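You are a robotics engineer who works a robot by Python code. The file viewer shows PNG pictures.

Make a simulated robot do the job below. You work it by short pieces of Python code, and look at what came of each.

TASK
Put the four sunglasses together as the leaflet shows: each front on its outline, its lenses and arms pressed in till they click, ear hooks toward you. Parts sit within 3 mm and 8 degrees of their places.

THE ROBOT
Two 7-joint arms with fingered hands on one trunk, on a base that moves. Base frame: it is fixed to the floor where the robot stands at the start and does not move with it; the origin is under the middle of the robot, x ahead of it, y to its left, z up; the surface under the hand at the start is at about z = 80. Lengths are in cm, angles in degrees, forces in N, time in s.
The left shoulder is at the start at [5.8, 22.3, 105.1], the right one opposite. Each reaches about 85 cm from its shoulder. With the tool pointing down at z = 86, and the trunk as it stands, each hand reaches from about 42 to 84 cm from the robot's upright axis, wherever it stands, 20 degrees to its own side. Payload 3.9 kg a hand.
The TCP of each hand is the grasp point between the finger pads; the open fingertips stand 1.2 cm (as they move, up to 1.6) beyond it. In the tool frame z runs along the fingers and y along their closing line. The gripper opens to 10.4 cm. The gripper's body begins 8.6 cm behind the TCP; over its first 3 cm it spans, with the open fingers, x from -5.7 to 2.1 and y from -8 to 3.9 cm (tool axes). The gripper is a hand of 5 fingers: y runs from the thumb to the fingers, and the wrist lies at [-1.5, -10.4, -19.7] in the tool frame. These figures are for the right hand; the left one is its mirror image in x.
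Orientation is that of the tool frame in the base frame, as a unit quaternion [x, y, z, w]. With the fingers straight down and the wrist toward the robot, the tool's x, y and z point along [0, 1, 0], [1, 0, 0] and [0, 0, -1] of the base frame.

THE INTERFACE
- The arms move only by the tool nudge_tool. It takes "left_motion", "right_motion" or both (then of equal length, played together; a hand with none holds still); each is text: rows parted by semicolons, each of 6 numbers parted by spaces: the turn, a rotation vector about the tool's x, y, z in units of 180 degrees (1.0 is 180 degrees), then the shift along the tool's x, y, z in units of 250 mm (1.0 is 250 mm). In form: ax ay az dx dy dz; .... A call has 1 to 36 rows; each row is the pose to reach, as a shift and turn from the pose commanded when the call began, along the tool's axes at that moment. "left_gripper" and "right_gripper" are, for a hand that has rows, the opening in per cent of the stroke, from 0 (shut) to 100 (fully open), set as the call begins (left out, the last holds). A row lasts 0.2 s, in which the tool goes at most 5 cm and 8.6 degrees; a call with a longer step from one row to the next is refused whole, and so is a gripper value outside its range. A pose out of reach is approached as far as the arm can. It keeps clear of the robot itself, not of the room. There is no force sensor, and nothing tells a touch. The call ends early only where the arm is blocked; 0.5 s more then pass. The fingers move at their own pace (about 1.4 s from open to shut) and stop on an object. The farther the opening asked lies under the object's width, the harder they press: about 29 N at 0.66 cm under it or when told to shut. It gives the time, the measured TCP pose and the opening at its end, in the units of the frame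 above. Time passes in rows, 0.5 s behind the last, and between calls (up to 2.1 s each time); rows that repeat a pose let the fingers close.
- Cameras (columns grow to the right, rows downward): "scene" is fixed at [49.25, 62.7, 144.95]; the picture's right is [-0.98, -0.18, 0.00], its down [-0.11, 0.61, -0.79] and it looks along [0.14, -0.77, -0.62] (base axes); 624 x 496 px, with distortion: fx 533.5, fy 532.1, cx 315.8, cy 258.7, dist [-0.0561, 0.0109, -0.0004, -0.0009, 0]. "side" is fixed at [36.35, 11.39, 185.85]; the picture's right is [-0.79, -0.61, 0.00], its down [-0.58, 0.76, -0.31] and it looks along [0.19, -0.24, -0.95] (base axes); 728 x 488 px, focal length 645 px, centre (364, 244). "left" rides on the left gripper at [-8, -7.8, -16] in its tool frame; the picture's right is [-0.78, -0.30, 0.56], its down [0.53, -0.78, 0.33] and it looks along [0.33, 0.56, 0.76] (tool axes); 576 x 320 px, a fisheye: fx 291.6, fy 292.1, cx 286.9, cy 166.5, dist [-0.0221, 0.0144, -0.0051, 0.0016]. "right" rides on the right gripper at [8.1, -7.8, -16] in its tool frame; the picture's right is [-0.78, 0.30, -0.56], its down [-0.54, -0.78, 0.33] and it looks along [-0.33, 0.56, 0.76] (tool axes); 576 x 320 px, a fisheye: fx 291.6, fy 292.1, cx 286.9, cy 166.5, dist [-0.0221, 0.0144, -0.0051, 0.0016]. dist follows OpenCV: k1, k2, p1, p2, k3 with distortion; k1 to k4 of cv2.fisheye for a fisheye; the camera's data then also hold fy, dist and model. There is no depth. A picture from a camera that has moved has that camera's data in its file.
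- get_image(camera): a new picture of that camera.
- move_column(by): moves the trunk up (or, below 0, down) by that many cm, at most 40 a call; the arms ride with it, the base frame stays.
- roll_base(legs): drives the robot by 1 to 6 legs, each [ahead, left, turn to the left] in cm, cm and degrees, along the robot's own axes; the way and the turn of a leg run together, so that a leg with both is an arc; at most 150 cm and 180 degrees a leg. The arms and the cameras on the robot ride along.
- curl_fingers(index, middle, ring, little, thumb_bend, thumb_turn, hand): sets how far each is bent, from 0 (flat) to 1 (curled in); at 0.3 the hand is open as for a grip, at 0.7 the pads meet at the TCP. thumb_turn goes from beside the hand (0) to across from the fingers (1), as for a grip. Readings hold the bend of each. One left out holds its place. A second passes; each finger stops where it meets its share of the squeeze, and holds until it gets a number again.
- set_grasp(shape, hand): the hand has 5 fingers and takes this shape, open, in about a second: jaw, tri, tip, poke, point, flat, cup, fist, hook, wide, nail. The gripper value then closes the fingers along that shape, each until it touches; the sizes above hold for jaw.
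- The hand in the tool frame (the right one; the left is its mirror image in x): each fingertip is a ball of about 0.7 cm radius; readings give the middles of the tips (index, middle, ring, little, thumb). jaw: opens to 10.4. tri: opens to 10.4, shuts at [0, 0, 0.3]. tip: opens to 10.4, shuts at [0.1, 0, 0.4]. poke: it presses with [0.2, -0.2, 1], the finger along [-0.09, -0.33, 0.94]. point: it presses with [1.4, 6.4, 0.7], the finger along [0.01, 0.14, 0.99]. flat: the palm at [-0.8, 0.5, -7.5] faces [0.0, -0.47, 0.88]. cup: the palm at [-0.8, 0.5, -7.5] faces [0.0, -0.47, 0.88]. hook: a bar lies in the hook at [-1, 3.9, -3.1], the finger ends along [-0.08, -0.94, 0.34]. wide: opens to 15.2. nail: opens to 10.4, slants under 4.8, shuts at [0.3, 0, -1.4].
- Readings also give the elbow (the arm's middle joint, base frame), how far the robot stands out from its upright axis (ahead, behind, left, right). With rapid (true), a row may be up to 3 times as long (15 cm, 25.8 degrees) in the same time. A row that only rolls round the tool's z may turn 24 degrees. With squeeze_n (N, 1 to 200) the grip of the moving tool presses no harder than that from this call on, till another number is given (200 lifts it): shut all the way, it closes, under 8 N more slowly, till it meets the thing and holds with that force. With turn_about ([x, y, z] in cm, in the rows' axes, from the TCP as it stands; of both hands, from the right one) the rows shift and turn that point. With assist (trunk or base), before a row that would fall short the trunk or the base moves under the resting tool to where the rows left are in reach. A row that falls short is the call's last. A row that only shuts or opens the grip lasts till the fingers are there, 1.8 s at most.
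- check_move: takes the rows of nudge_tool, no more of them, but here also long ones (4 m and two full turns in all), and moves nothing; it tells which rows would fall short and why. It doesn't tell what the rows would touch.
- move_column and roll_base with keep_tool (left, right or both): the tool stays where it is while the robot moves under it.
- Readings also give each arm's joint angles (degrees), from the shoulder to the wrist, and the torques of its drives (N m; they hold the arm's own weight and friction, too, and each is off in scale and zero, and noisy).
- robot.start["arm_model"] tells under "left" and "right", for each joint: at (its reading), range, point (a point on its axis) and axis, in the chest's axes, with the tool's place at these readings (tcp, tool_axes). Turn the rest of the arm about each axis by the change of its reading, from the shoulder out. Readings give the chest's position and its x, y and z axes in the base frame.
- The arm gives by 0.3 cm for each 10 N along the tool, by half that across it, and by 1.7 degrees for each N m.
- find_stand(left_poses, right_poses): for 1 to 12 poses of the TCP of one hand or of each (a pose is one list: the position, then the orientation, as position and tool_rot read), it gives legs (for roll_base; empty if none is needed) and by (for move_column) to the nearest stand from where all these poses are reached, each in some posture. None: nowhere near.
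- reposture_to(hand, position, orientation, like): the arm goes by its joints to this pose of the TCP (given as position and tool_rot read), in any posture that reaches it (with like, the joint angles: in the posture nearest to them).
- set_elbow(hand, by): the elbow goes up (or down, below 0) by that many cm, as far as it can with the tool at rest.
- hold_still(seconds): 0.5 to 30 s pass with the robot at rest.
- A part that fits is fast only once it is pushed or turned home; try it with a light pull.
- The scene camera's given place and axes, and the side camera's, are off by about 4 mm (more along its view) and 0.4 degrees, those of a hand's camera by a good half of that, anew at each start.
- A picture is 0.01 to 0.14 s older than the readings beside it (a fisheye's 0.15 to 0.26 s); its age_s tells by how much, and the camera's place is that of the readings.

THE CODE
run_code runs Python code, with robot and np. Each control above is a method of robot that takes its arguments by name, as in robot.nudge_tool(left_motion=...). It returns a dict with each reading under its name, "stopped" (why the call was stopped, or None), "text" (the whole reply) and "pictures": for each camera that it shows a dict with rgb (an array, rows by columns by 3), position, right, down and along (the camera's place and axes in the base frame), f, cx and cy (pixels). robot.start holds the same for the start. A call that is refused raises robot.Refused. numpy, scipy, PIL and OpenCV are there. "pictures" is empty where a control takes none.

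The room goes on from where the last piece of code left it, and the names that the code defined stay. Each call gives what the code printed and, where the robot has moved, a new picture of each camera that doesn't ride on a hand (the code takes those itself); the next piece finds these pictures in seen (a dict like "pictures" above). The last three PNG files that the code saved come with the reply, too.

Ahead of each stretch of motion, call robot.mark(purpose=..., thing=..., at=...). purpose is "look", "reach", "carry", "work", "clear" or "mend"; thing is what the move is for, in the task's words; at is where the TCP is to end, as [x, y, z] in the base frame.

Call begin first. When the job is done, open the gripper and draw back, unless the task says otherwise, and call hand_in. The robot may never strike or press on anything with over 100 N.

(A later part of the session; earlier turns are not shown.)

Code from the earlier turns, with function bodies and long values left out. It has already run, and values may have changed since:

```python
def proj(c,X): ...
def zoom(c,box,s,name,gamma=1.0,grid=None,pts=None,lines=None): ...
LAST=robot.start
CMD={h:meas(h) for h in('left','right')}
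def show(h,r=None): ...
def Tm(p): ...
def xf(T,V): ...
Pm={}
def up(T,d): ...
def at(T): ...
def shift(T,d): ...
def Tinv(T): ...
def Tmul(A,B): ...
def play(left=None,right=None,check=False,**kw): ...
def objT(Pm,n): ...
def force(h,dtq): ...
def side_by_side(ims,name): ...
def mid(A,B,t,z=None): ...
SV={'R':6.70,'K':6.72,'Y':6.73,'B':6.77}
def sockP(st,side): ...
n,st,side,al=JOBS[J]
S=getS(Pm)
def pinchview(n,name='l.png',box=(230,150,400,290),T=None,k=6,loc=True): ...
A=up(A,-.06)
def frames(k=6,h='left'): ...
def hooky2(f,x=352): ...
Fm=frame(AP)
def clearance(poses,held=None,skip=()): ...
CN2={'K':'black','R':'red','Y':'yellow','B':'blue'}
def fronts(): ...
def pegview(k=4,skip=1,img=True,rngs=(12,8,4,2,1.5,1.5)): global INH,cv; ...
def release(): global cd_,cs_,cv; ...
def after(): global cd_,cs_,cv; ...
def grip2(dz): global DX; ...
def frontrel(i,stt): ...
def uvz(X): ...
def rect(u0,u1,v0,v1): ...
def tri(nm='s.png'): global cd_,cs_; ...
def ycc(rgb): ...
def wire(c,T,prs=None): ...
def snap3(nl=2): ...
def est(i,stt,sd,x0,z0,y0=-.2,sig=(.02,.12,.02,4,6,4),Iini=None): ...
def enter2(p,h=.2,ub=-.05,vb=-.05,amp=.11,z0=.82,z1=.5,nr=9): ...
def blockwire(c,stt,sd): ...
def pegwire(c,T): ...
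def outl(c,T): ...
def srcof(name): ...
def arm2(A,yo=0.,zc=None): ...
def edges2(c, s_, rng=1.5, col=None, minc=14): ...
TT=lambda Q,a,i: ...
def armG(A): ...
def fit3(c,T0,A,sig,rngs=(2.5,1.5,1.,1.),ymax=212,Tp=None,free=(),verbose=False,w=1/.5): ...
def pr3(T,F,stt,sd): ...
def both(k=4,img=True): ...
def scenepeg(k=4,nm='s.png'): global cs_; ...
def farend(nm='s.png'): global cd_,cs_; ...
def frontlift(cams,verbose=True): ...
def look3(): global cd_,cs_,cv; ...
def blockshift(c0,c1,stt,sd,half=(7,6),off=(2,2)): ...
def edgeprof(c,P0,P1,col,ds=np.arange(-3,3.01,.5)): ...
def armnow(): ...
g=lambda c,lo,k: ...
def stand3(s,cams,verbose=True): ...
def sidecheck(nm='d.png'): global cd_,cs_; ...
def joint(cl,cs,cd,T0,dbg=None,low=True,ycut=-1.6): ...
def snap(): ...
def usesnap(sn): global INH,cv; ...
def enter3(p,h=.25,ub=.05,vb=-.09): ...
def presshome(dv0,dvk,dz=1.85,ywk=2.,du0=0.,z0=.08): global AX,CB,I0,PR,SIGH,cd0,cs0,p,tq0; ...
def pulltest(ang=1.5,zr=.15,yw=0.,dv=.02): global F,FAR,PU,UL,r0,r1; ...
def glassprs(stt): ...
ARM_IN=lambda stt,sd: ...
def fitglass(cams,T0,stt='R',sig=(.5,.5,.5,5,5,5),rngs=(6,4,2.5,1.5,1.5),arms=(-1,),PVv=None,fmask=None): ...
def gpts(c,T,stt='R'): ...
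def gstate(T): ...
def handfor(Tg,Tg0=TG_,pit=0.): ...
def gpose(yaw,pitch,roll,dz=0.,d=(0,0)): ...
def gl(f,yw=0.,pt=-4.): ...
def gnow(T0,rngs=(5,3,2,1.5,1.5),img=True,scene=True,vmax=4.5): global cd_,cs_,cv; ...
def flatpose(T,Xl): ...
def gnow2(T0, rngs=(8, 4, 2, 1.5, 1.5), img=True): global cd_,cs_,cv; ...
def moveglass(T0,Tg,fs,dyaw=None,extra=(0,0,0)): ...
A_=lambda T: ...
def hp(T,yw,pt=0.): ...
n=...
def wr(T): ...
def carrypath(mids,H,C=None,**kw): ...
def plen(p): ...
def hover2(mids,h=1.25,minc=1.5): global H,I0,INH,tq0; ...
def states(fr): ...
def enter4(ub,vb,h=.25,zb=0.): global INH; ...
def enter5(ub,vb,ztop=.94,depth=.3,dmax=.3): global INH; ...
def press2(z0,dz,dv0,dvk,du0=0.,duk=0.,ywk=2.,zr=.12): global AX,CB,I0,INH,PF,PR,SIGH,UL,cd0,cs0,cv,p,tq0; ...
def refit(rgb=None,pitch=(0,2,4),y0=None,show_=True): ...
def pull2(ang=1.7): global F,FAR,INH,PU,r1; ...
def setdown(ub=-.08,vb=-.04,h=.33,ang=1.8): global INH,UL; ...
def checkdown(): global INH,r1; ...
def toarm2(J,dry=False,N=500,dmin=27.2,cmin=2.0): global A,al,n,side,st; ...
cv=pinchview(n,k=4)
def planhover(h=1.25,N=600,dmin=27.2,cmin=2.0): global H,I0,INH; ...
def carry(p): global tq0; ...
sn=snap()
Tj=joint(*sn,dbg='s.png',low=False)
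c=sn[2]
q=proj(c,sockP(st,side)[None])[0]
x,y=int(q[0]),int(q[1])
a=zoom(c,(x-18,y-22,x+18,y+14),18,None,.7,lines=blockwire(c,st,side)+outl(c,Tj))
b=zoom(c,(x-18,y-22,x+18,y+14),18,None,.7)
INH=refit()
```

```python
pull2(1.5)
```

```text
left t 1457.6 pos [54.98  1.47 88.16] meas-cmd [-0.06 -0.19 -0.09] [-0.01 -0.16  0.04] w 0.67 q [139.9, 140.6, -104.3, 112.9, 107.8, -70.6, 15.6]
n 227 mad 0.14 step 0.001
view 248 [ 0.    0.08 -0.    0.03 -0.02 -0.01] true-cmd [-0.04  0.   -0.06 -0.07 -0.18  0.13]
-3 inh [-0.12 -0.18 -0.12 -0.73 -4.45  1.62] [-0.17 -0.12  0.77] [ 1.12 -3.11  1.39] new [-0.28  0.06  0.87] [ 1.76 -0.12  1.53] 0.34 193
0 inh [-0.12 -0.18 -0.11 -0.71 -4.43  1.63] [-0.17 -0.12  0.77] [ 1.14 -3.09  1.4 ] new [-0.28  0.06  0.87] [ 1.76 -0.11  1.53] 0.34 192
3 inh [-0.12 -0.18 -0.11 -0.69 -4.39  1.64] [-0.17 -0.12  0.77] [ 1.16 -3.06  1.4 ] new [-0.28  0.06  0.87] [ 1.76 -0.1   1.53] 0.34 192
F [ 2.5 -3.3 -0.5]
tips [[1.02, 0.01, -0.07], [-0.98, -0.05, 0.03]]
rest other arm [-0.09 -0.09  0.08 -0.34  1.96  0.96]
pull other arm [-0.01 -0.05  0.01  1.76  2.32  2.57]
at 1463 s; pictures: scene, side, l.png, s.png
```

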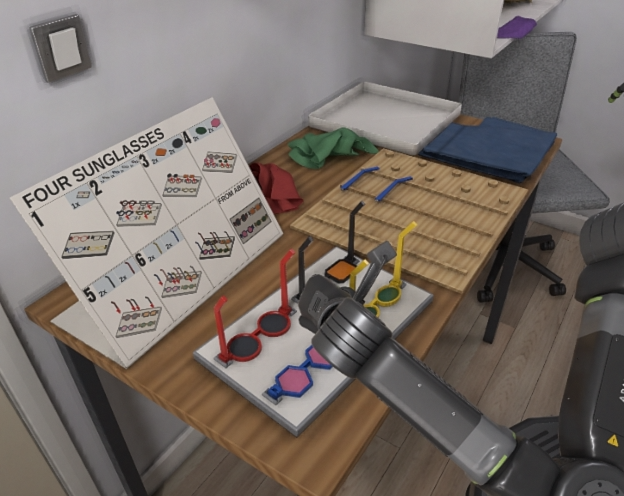

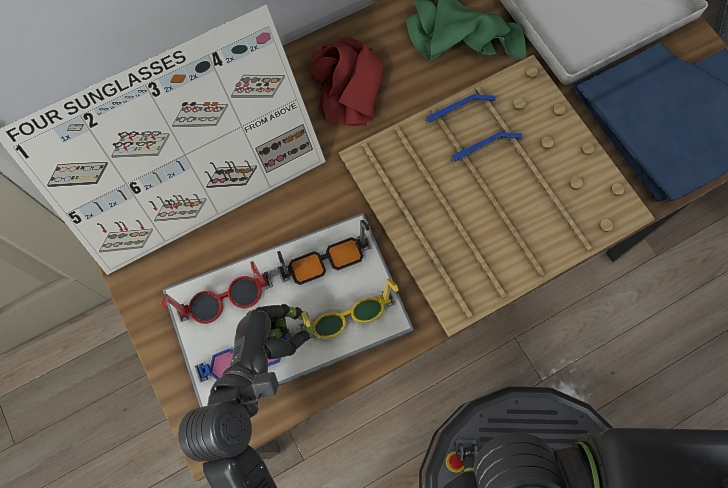

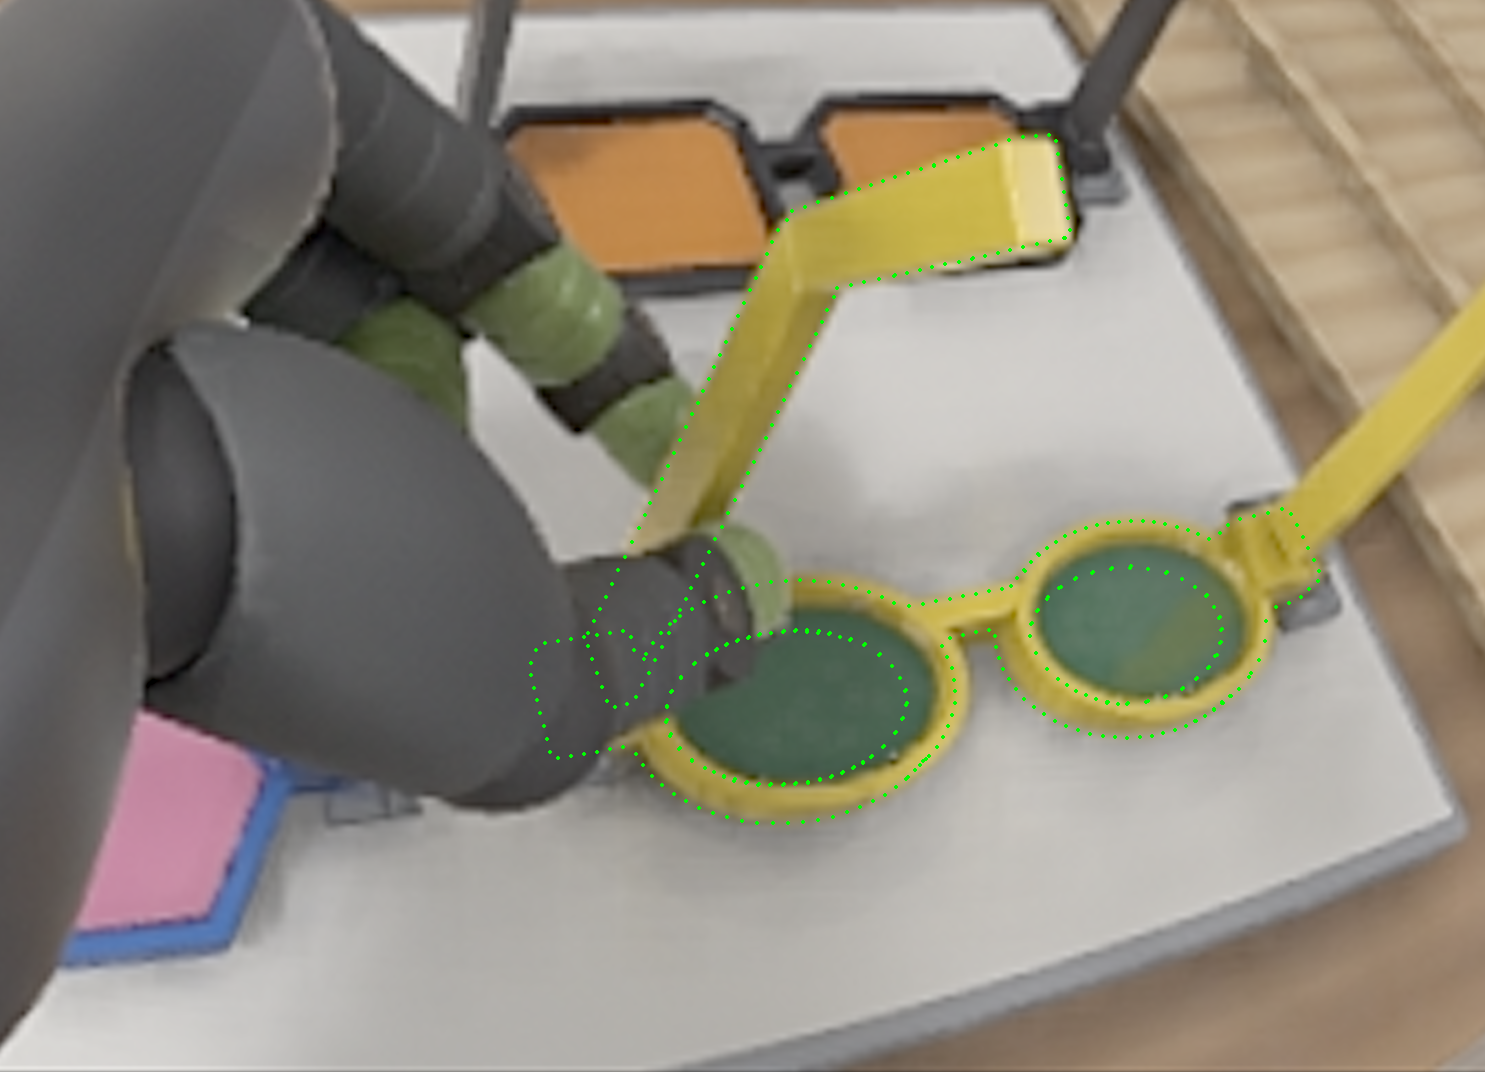

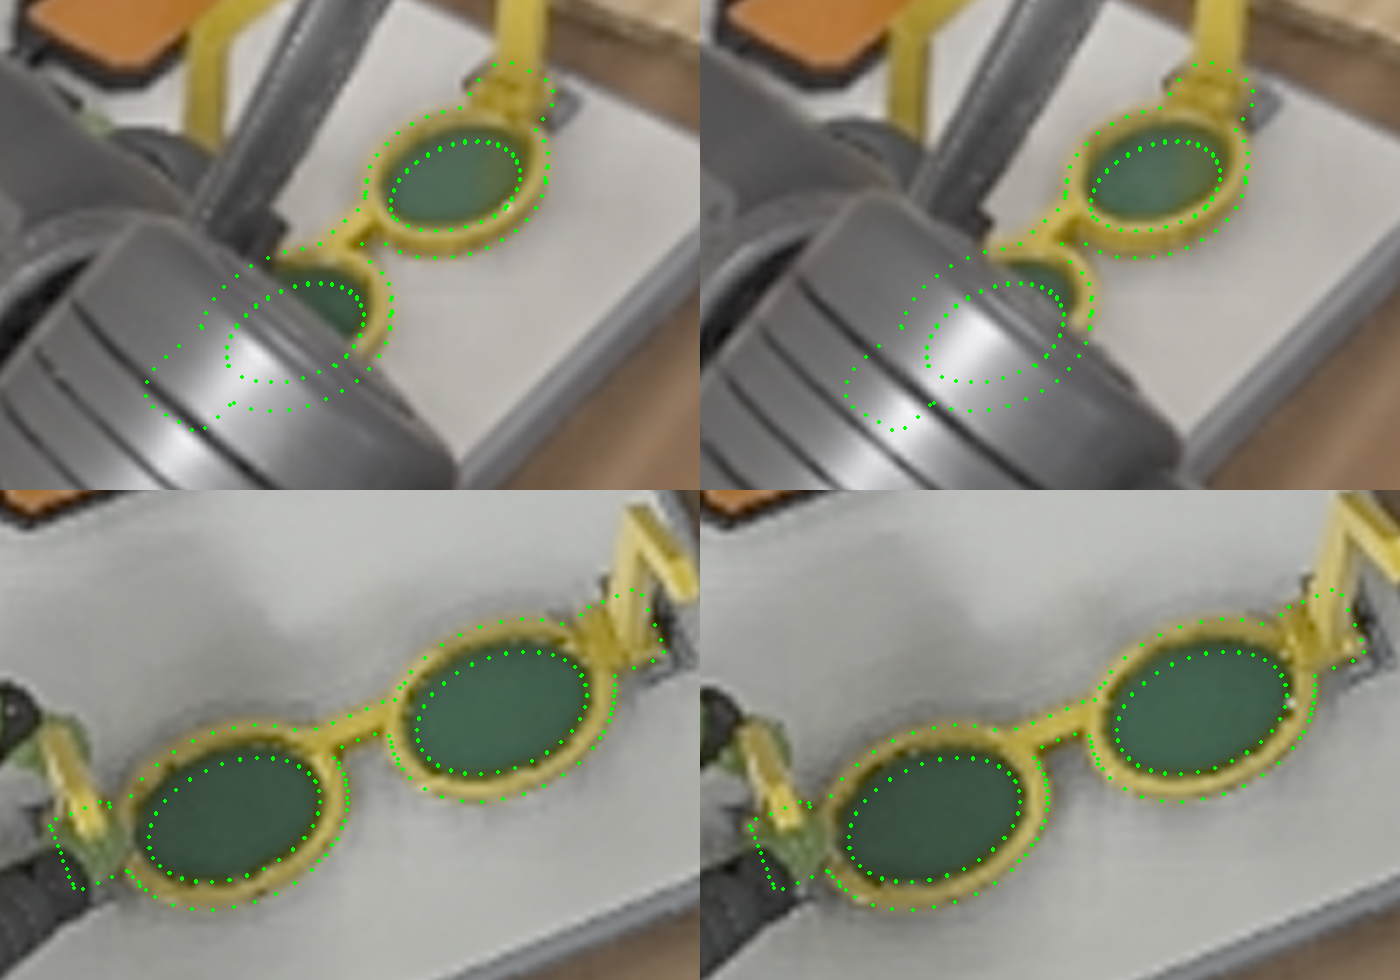

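```python
setdown(.04,-.1,.3,1.5); checkdown()
```

```text
hook 160.8 0 peg [-0.07 -0.16  0.72] [ 1.02 -2.68  1.08] move [ 0.02  0.14 -0.42]
left t 1467.6 pos [55.09  1.77 87.7 ] meas-cmd [-0.04 -0.01 -0.12] [ 0.08 -0.08  0.27] w 0.56 q [140.9, 141.7, -105.4, 112.0, 108.8, -70.0, 13.7]
n 244 mad 0.143 step 0.001
view 249 [-0.02 -0.04  0.04  0.02 -0.04 -0.07] true-cmd [-0.09 -0.05 -0.1   0.08 -0.21  0.15]
-2 inh [-0.05 -0.21 -0.12 -1.78 -3.45  1.26] [ 0.02 -0.26  0.34] [-1.31 -2.1   0.05] new [-0.12 -0.03  0.47] [-0.45  1.37  0.08] 0.3 197
1 inh [-0.05 -0.21 -0.12 -1.76 -3.42  1.27] [ 0.02 -0.26  0.34] [-1.29 -2.07  0.06] new [-0.12 -0.03  0.47] [-0.44  1.37  0.08] 0.3 197
tips [[1.02, 0.13, -0.04], [-1.04, -0.02, 0.02]]
at 1473 s; pictures: scene, side, l.png, s.png
```

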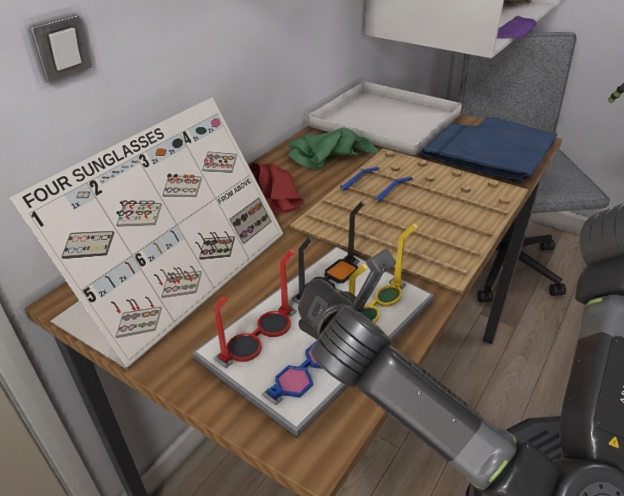

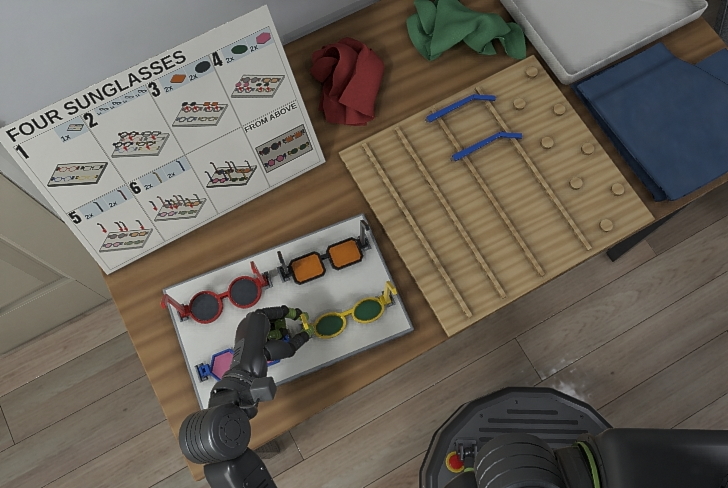

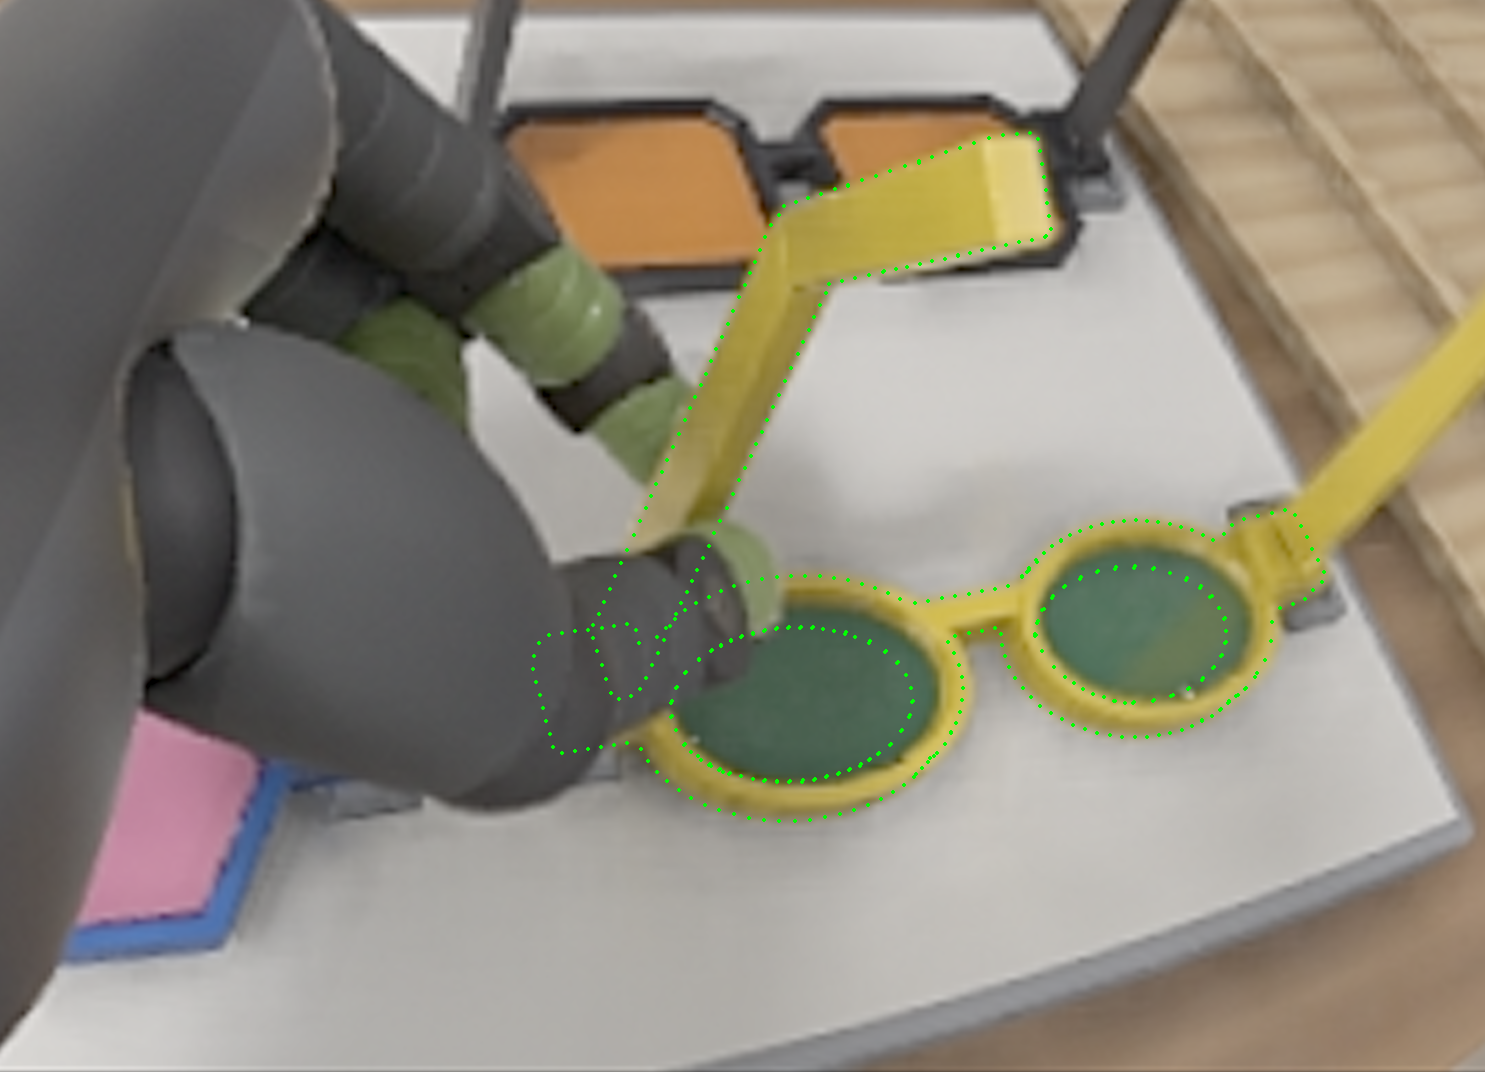

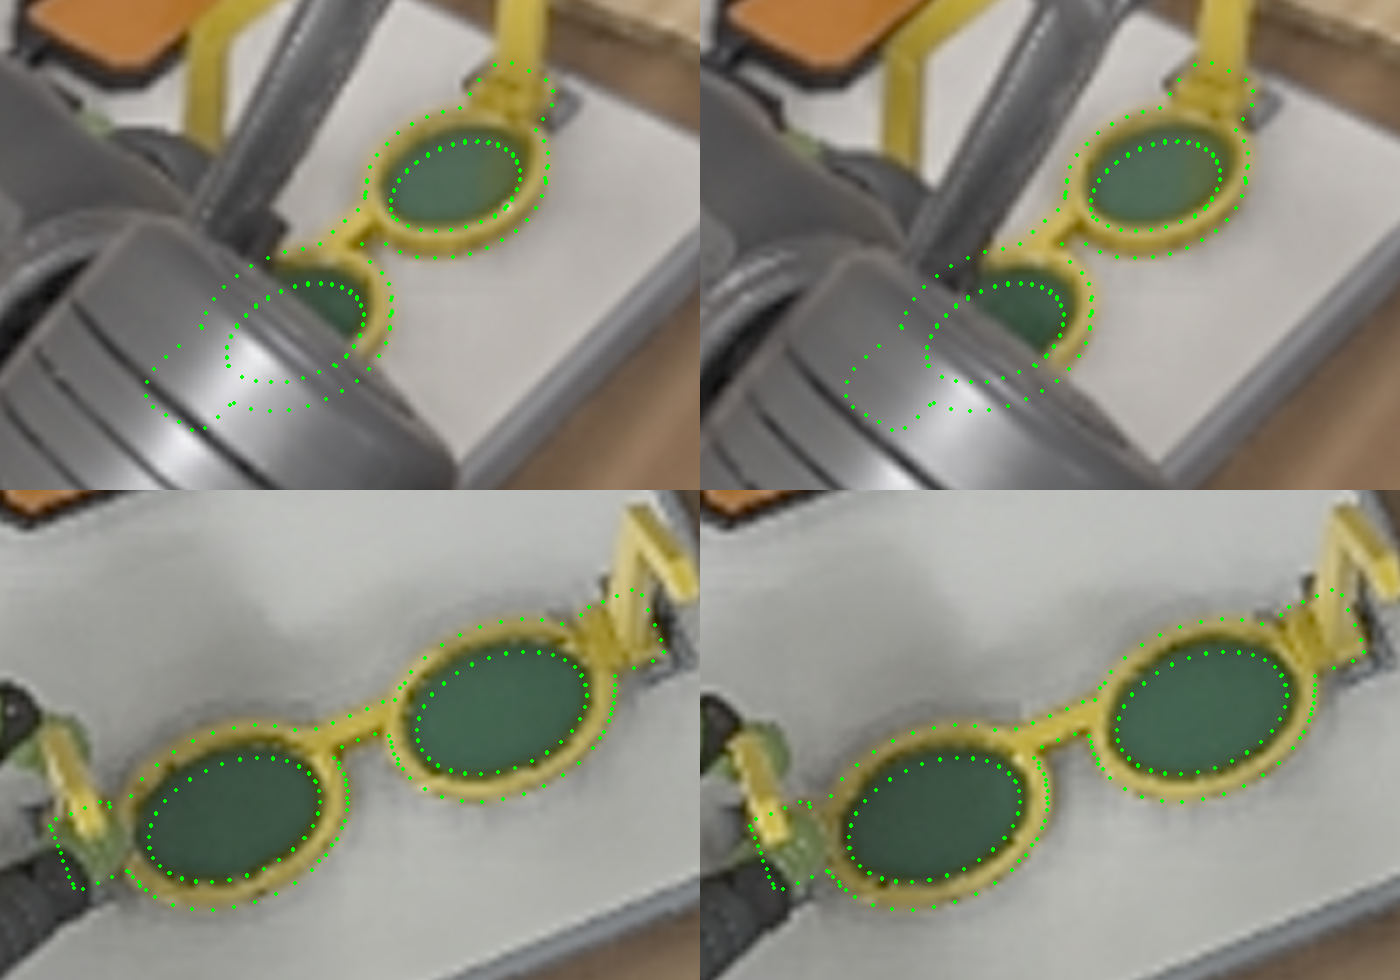

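```python
B=CMD['left']; cl=clearance([B,shift(B,Fm@np.array([0,2.2,1.2])),shift(B,Fm@np.array([0,4.0,5.0]))]); print(cl); assert cl[0]>1.2
release(); after()
```

```text
(4.1, 2)
left t 1477.3 pos [57.23  5.17 92.8 ] meas-cmd [ 0.07 -0.06 -0.02] [ 0.08 -0.08  0.27] w 2.39 q [138.4, 136.1, -95.5, 104.8, 114.0, -77.1, 14.3]
n 451 mad 0.232 step 0.002
view 250 [-0.03  0.02 -0.09  0.07 -0.01 -0.1 ] true-cmd [ 0.06 -0.04 -0.17  0.1  -0.14  0.11]
fronts {'R': [-0.12, 0.06, 0.1], 'K': [-0.05, -0.01, -0.36], 'B': [-0.06, 0.0, 0.8], 'Y': [-0.1, -0.0, -0.03]}
('Y', 1) gap 0.26 shift [-0.04  0.06] tilt [0.2  0.05 0.38]
('Y', 1) gap 0.25 shift [-0.05  0.06] tilt [ 0.21 -0.16  0.4 ]
at 1485 s; pictures: scene, side, l.png
```

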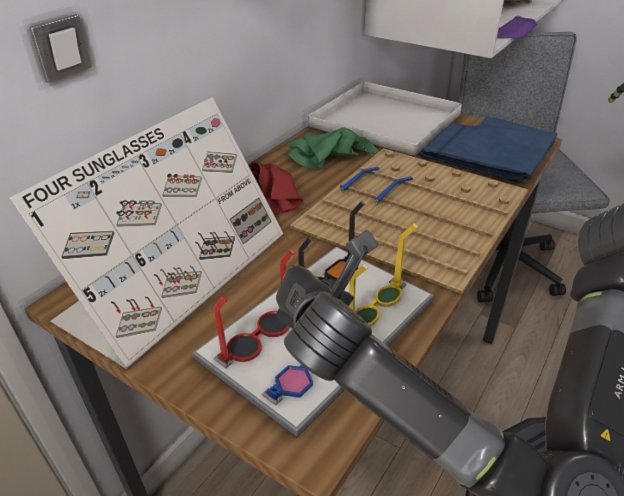

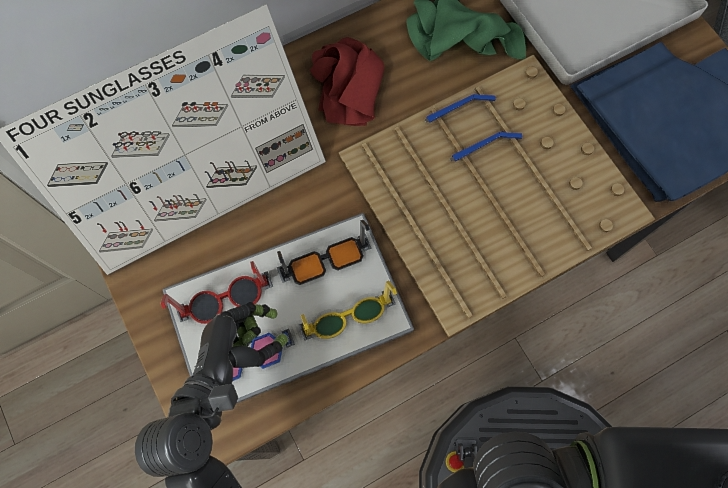

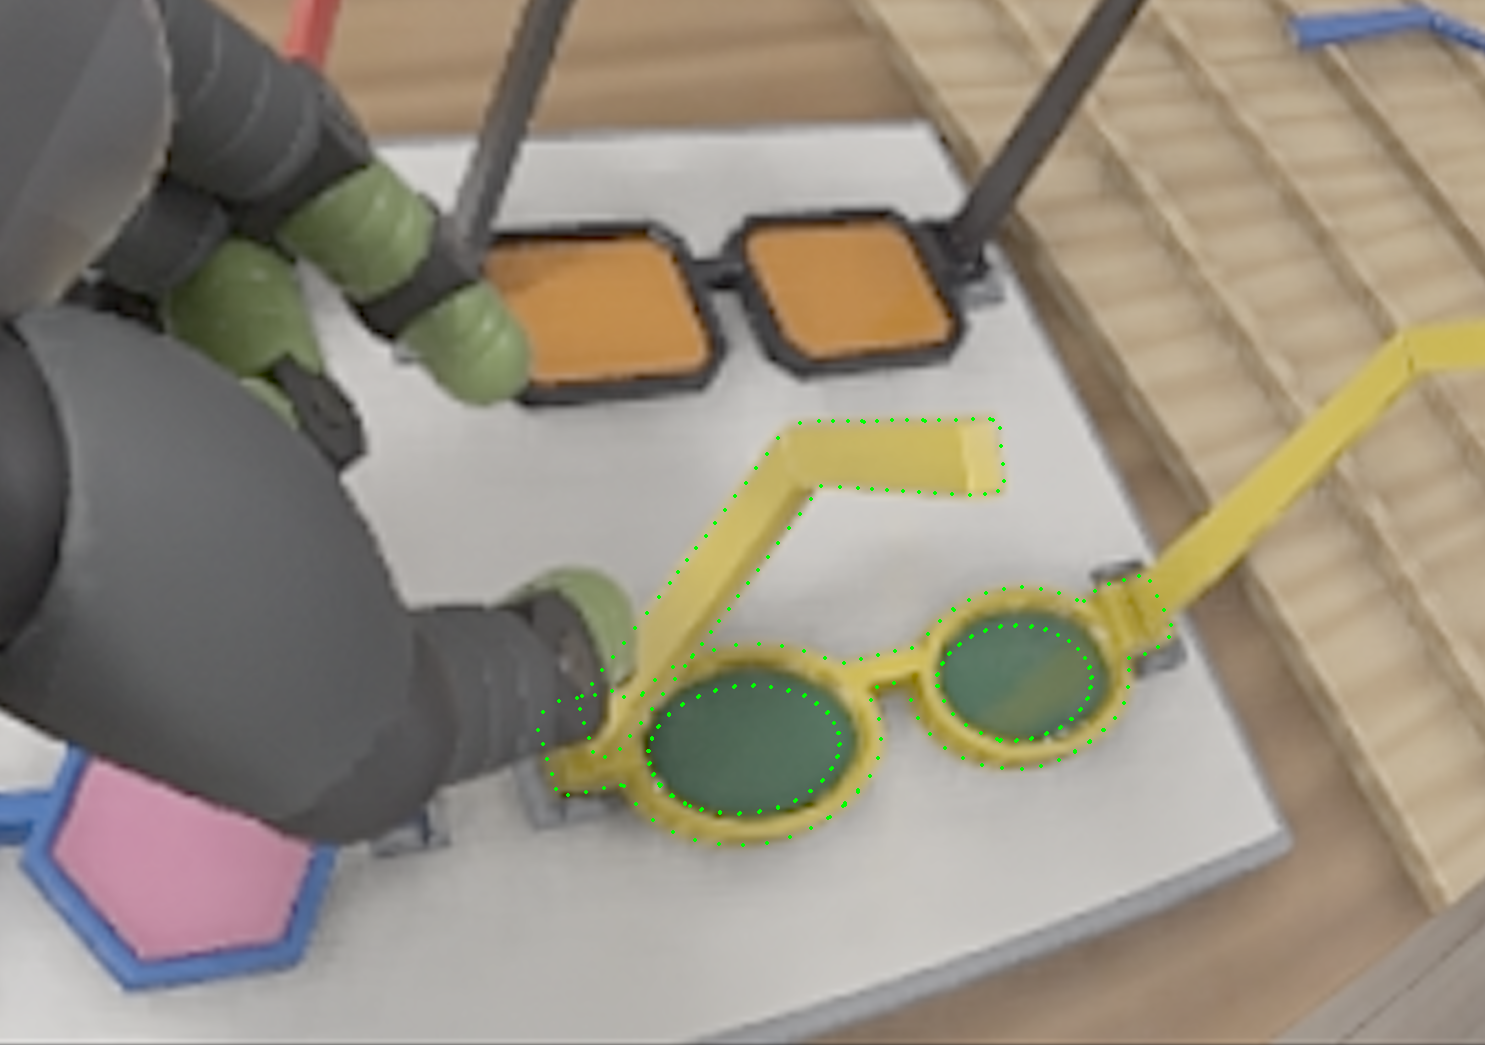

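```python
toarm2(6); cv=pinchview(n,k=4); ids=fronts()
```

```text
21 rows, clearance (2.0, 8) wrist 31.2 [[-1.76, 0.69, 99.1, 0.16], [4.47, -20.31, 98.89, 0.54]]
left t 1491.7 pos [ 51.82 -42.14  82.19] meas-cmd [-0.09 -0.   -0.09] [ 0.04 -0.03  0.13] w 2.19 q [105.2, 13.0, -113.7, 69.4, 57.2, -103.0, 73.2]
elbow [ -4.2 -26.3 107.1]
n 318 mad 0.206 step 0.002
view 251 [ 0.07  0.07  0.09 -0.    0.04 -0.03] true-cmd [ 0.02  0.09  0.03  0.05 -0.06 -0.03]
tips in arm frame [[1.97, -4.39, -0.09], [-2.07, -4.38, -0.25]]
fronts {'R': [0.01, 0.07, 0.07], 'K': [-0.03, -0.03, -0.29], 'B': [0.02, -0.02, -0.06], 'Y': [-0.05, -0.05, 0.08]}
at 1499 s; pictures: scene, side, l.png
```

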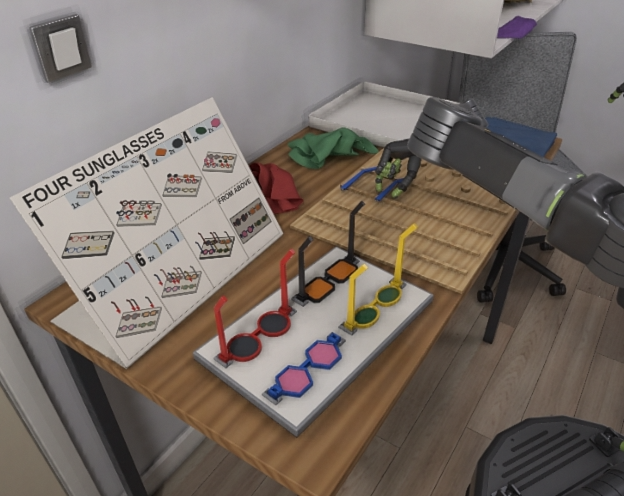

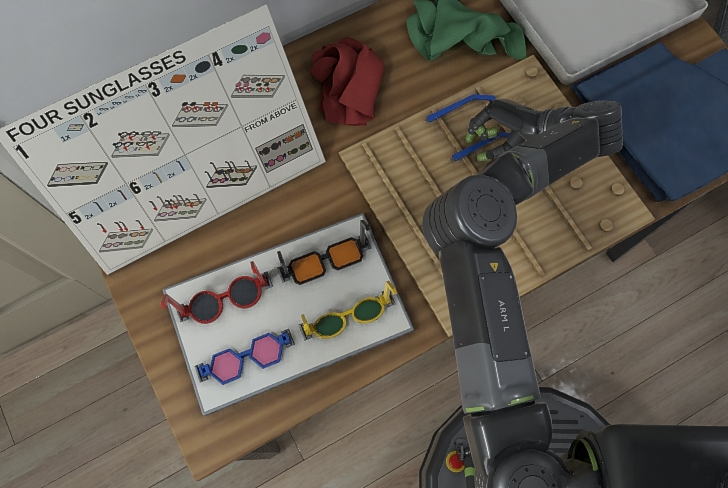

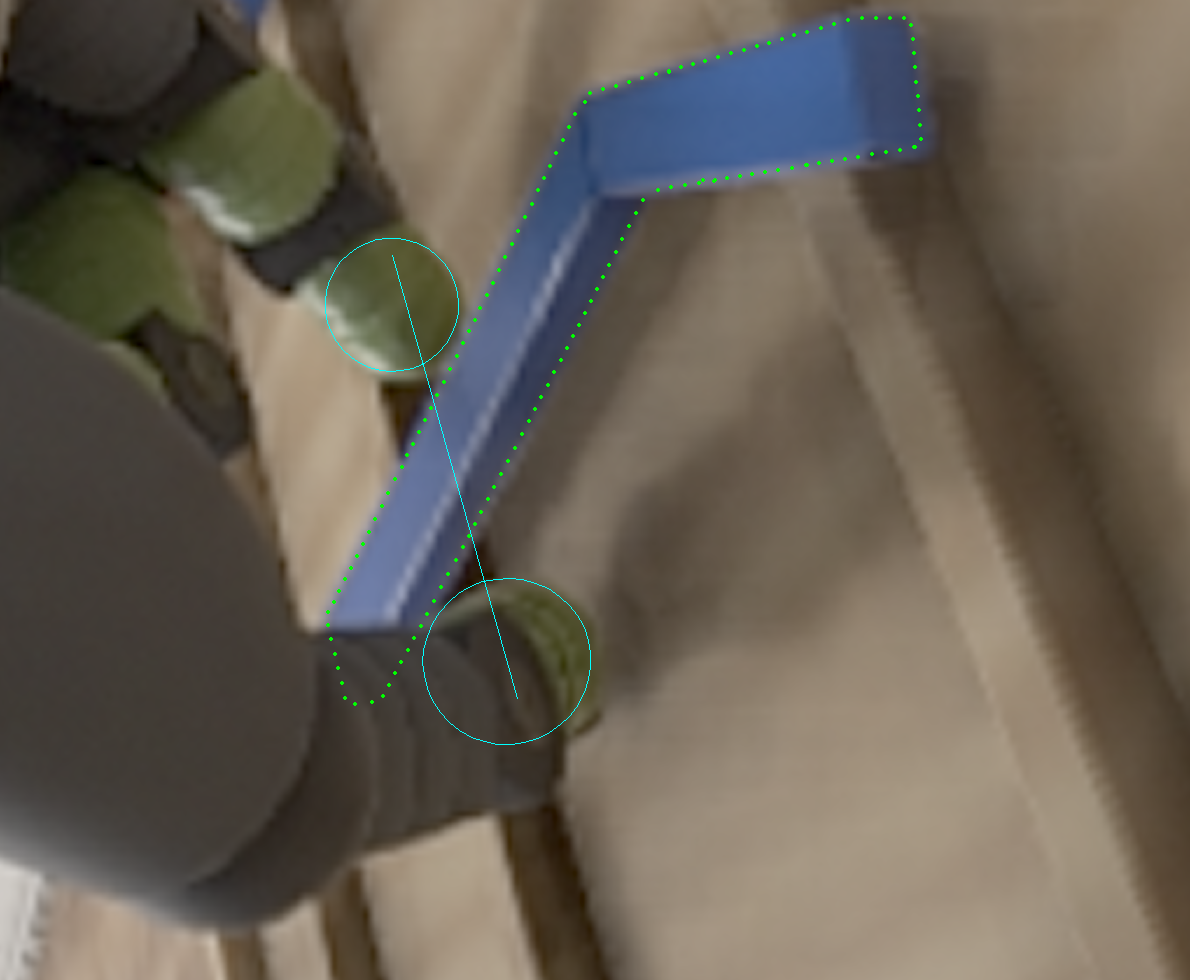

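```python
A=shift(A,objT(Pm,n)[1]@np.array([-.04,-.2,0])); I=grip2(-.02); SIGH=(.06,.06,.04,4,6,4); PP=planhover()
```

```text
n 138 mad 0.203 step 0.0
view 254 [0.07 0.04 0.06 0.02 0.   0.01] true-cmd [ 0.04  0.04  0.11  0.07 -0.13  0.07]
w 0.41 tips [[0.65, -0.24, 0.06], [-1.35, -0.11, 0.14]]
in hand [-0.17 -0.06 -0.03  0.45  3.84 -3.04]
24 rows, clearance (2.0, 19) wrist 29.2 [[1.26, -23.81, 99.5, 0.37], [-1.49, -0.41, 100.53, 0.85]]
at 1504 s; pictures: scene, side, l.png
```

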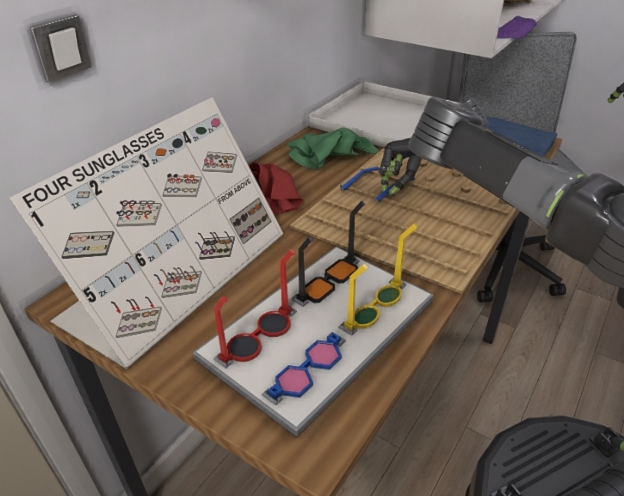

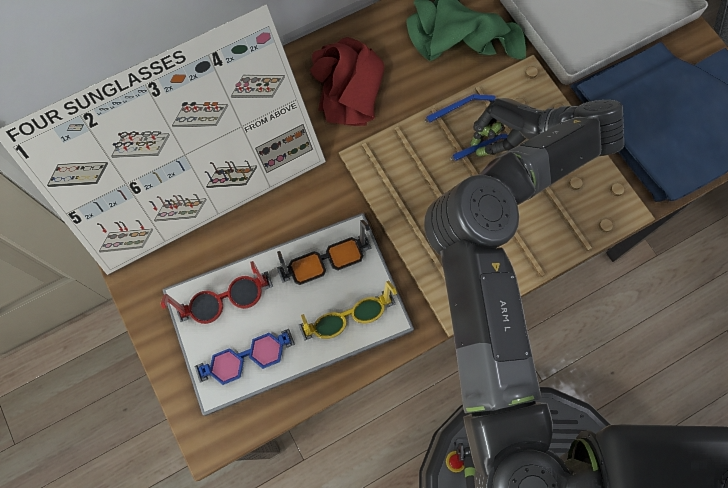

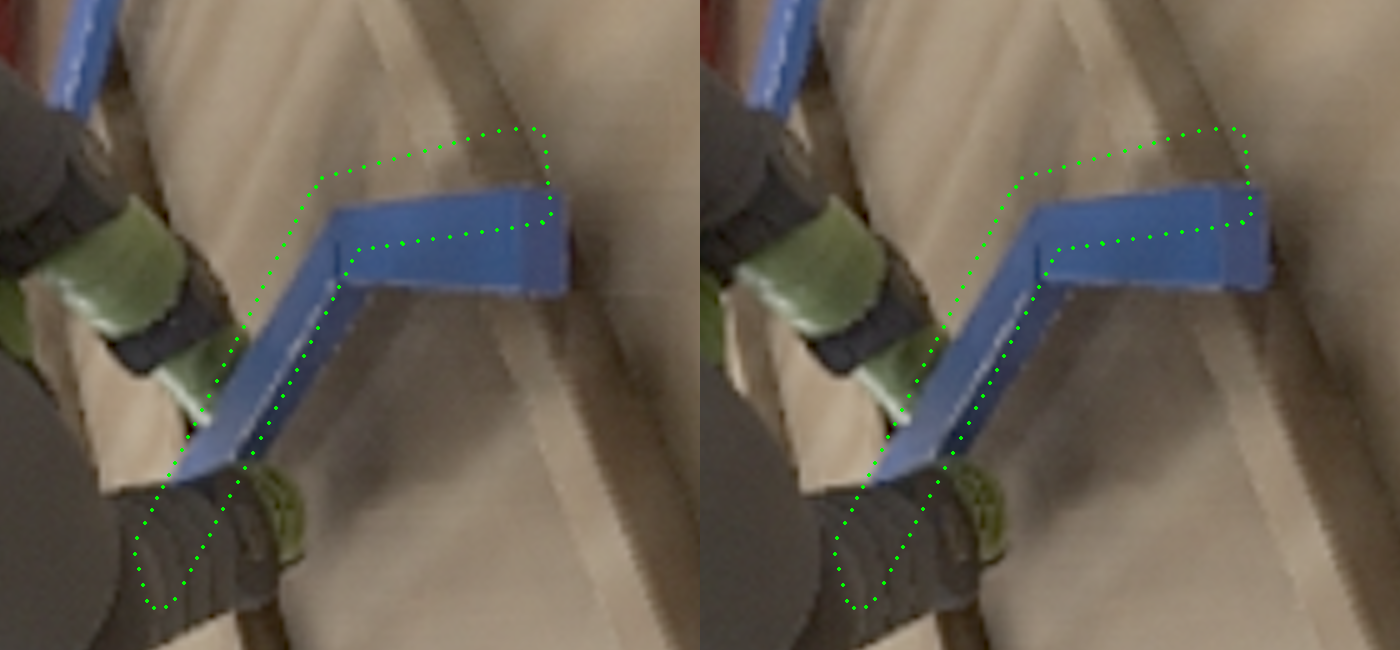

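```python
show('left'); T=objT(Pm,n); print('arm top z',T[0][2], {k:round(float(v),2) for k,v in S.items() if k.startswith(('t','r','b'))})
print([ (k,round(float(Pm[k]),2)) for k in Pm if isinstance(k,tuple) and isinstance(k[0],str) and k[0].startswith(('tray','board'))])
tp=xf(cv['pose'],np.array(LAST['left_fingertips'])); print(np.round(tp,2), np.round((tp-Tmul(cv['pose'],I)[0])@Tmul(cv['pose'],I)[1],2))
fr=frames(6); print([round(hooky2(f),1) for f in fr])
```

```text
left t 1501.8 pos [ 51.76 -42.31  82.32] meas-cmd [-0.04 -0.01  0.06] [ 0.04 -0.03  0.13] w 0.41 q [105.1, 12.7, -113.6, 69.0, 57.2, -103.0, 73.0]
arm top z 82.19283128919815 {'bu': 0.91, 'bw': 0.26, 'b0': 0.0, 'b1': 0.47}
[]
[[ 52.51 -42.45  82.06]
 [ 50.21 -44.23  86.62]
 [ 50.17 -43.42  88.32]
 [ 50.11 -42.86  89.41]
 [ 50.72 -41.54  82.13]] [[ 0.82 -0.14  0.15]
 [-0.76 -2.72  4.63]
 [-1.26 -2.01  6.29]
 [-1.64 -1.52  7.36]
 [-1.18 -0.12  0.09]]
[166.5, 166.5, 166.5, 166.5, 166.5, 166.5]
at 1509 s; pictures: none, as the robot has not moved
```

```python
robot.mark(purpose='mend',thing=CN2[st]+' arm',at=at(up(A,-.2)))
A0=A; A=shift(up(A,-.2),objT(Pm,n)[1]@np.array([-.08,0,0])); tqa=np.array(LAST['left_joint torques'])
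play(left=[A0,mid(A0,A,.5),A,A],lg=17); show('left'); print(force('left',np.array(LAST['left_joint torques'])-tqa))
I=grip2(0); show('left'); print(force('left',np.array(LAST['left_joint torques'])-tqa)); print('tips in arm',np.round((np.array(LAST['left_fingertips'])[[0,4]]-I[0])@I[1],2).tolist())
```

```text
left t 1511.3 pos [ 51.71 -42.37  82.02] meas-cmd [-0.01 -0.1  -0.04] [ 0.02 -0.13 -0.07] w 1.86 q [104.9, 12.5, -113.6, 68.7, 57.1, -102.9, 73.0]
[-1.1  1.   2.2]
n 132 mad 0.234 step 0.001
view 255 [ 0.06  0.07  0.04 -0.    0.02  0.02] true-cmd [ 0.07 -0.06  0.03  0.08 -0.2  -0.06]
w 0.46 tips [[0.97, -0.24, -0.2], [-1.16, -0.12, -0.04]]
in hand [-0.05 -0.09 -0.06  0.12  0.81 -1.53]
left t 1513.5 pos [ 51.74 -42.42  82.04] meas-cmd [ 0.02 -0.15 -0.02] [ 0.02 -0.13 -0.07] w 0.46 q [104.8, 12.5, -113.6, 68.7, 57.1, -103.0, 73.1]
[0.2 0.  0.6]
tips in arm [[1.03, -0.12, -0.13], [-1.11, -0.05, 0.0]]
at 1516 s; pictures: scene, side, l.png
```

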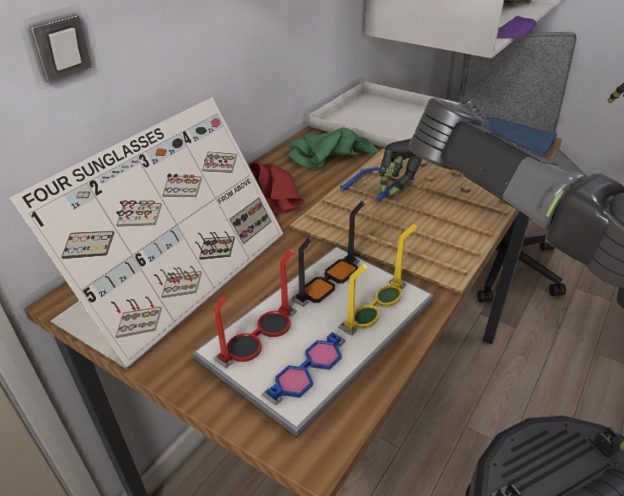

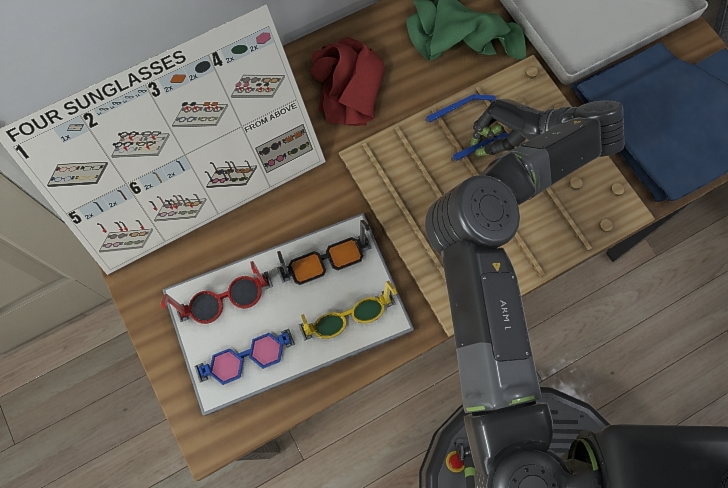

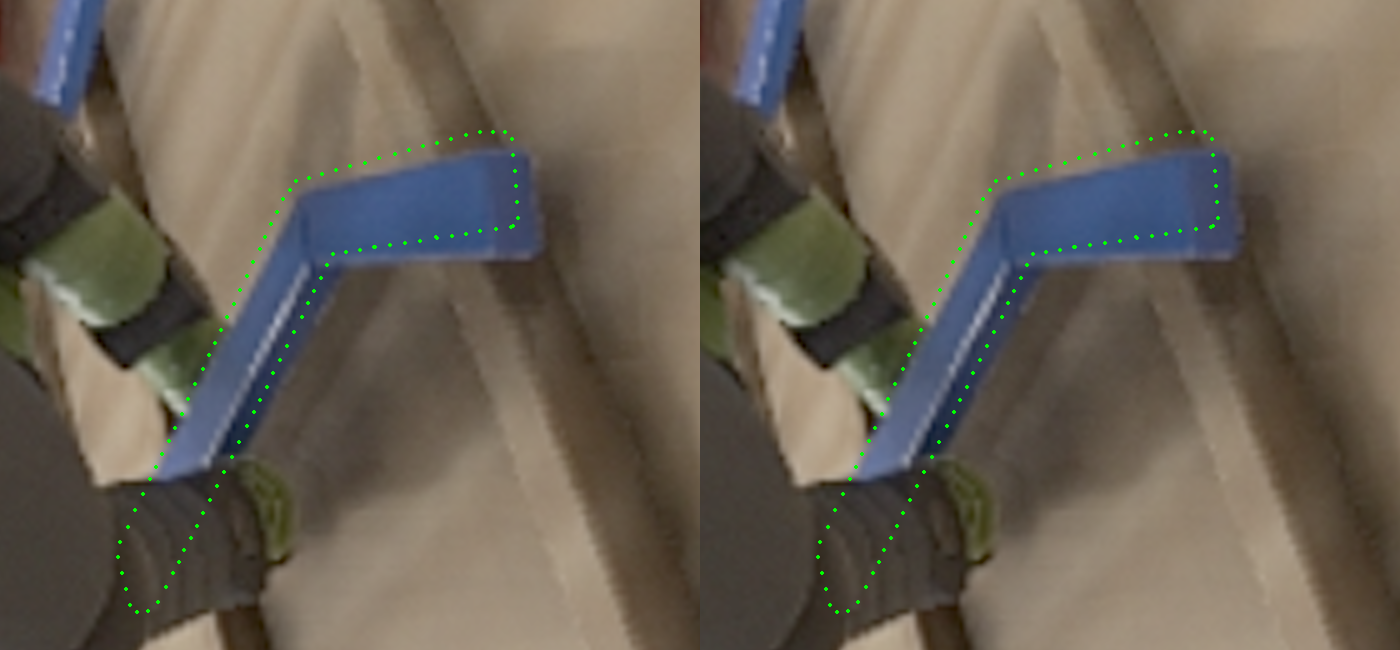

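```python
PP=planhover(cmin=2.0,N=900); print([clearance([T],INH)[0] for T in PP]); carry(PP); p=both(6); ss=states(frames(4))
```

```text
25 rows, clearance (2.0, 18) wrist 28.9 [[-0.01, -23.07, 102.31, 0.68], [-2.2, 1.99, 97.81, 0.91]]
[21.0, 21.0, 20.5, 18.8, 16.6, 14.5, 12.5, 10.7, 9.1, 7.7, 6.3, 5.4, 4.3, 3.1, 3.9, 4.9, 5.0, 2.5, 2.0, 2.6, 2.5, 2.9, 3.0, 3.0, 3.0]
left t 1523.9 pos [57.1   4.93 88.99] meas-cmd [ 0.02 -0.22  0.04] [ 0.11 -0.21  0.11] w 0.55 q [142.1, 138.8, -100.7, 104.9, 109.7, -76.9, 11.7]
elbow [-42.2   9.2  88.7]
n 275 mad 0.174 step 0.0
view 256 [-0.02 -0.09 -0.01 -0.02  0.02  0.05] true-cmd [ 0.07 -0.18 -0.03  0.06 -0.16  0.19]
hook [175.9, 176.0, 178.9, 179.4, 180.4, 180.4] inh [-0.07 -0.09 -0.05  0.77 -0.15 -4.48] PEG u,v / shoulder z [0.5  0.01 1.34] tilt [ 1.15  1.17 -4.6 ] F [-0. -0. -0.]
new [0.48 0.04 1.53] [ 0.85  2.63 -5.02] front [0.02 0.03 0.  ]
180.4 4 inh [-0.07 -0.09 -0.05  0.79 -0.15 -4.48] left [0.5  0.02 1.34] [ 1.17  1.17 -4.6 ] new [0.48 0.04 1.53] [ 0.82  2.51 -5.  ] 0.14
at 1532 s; pictures: scene, side, l.png
```

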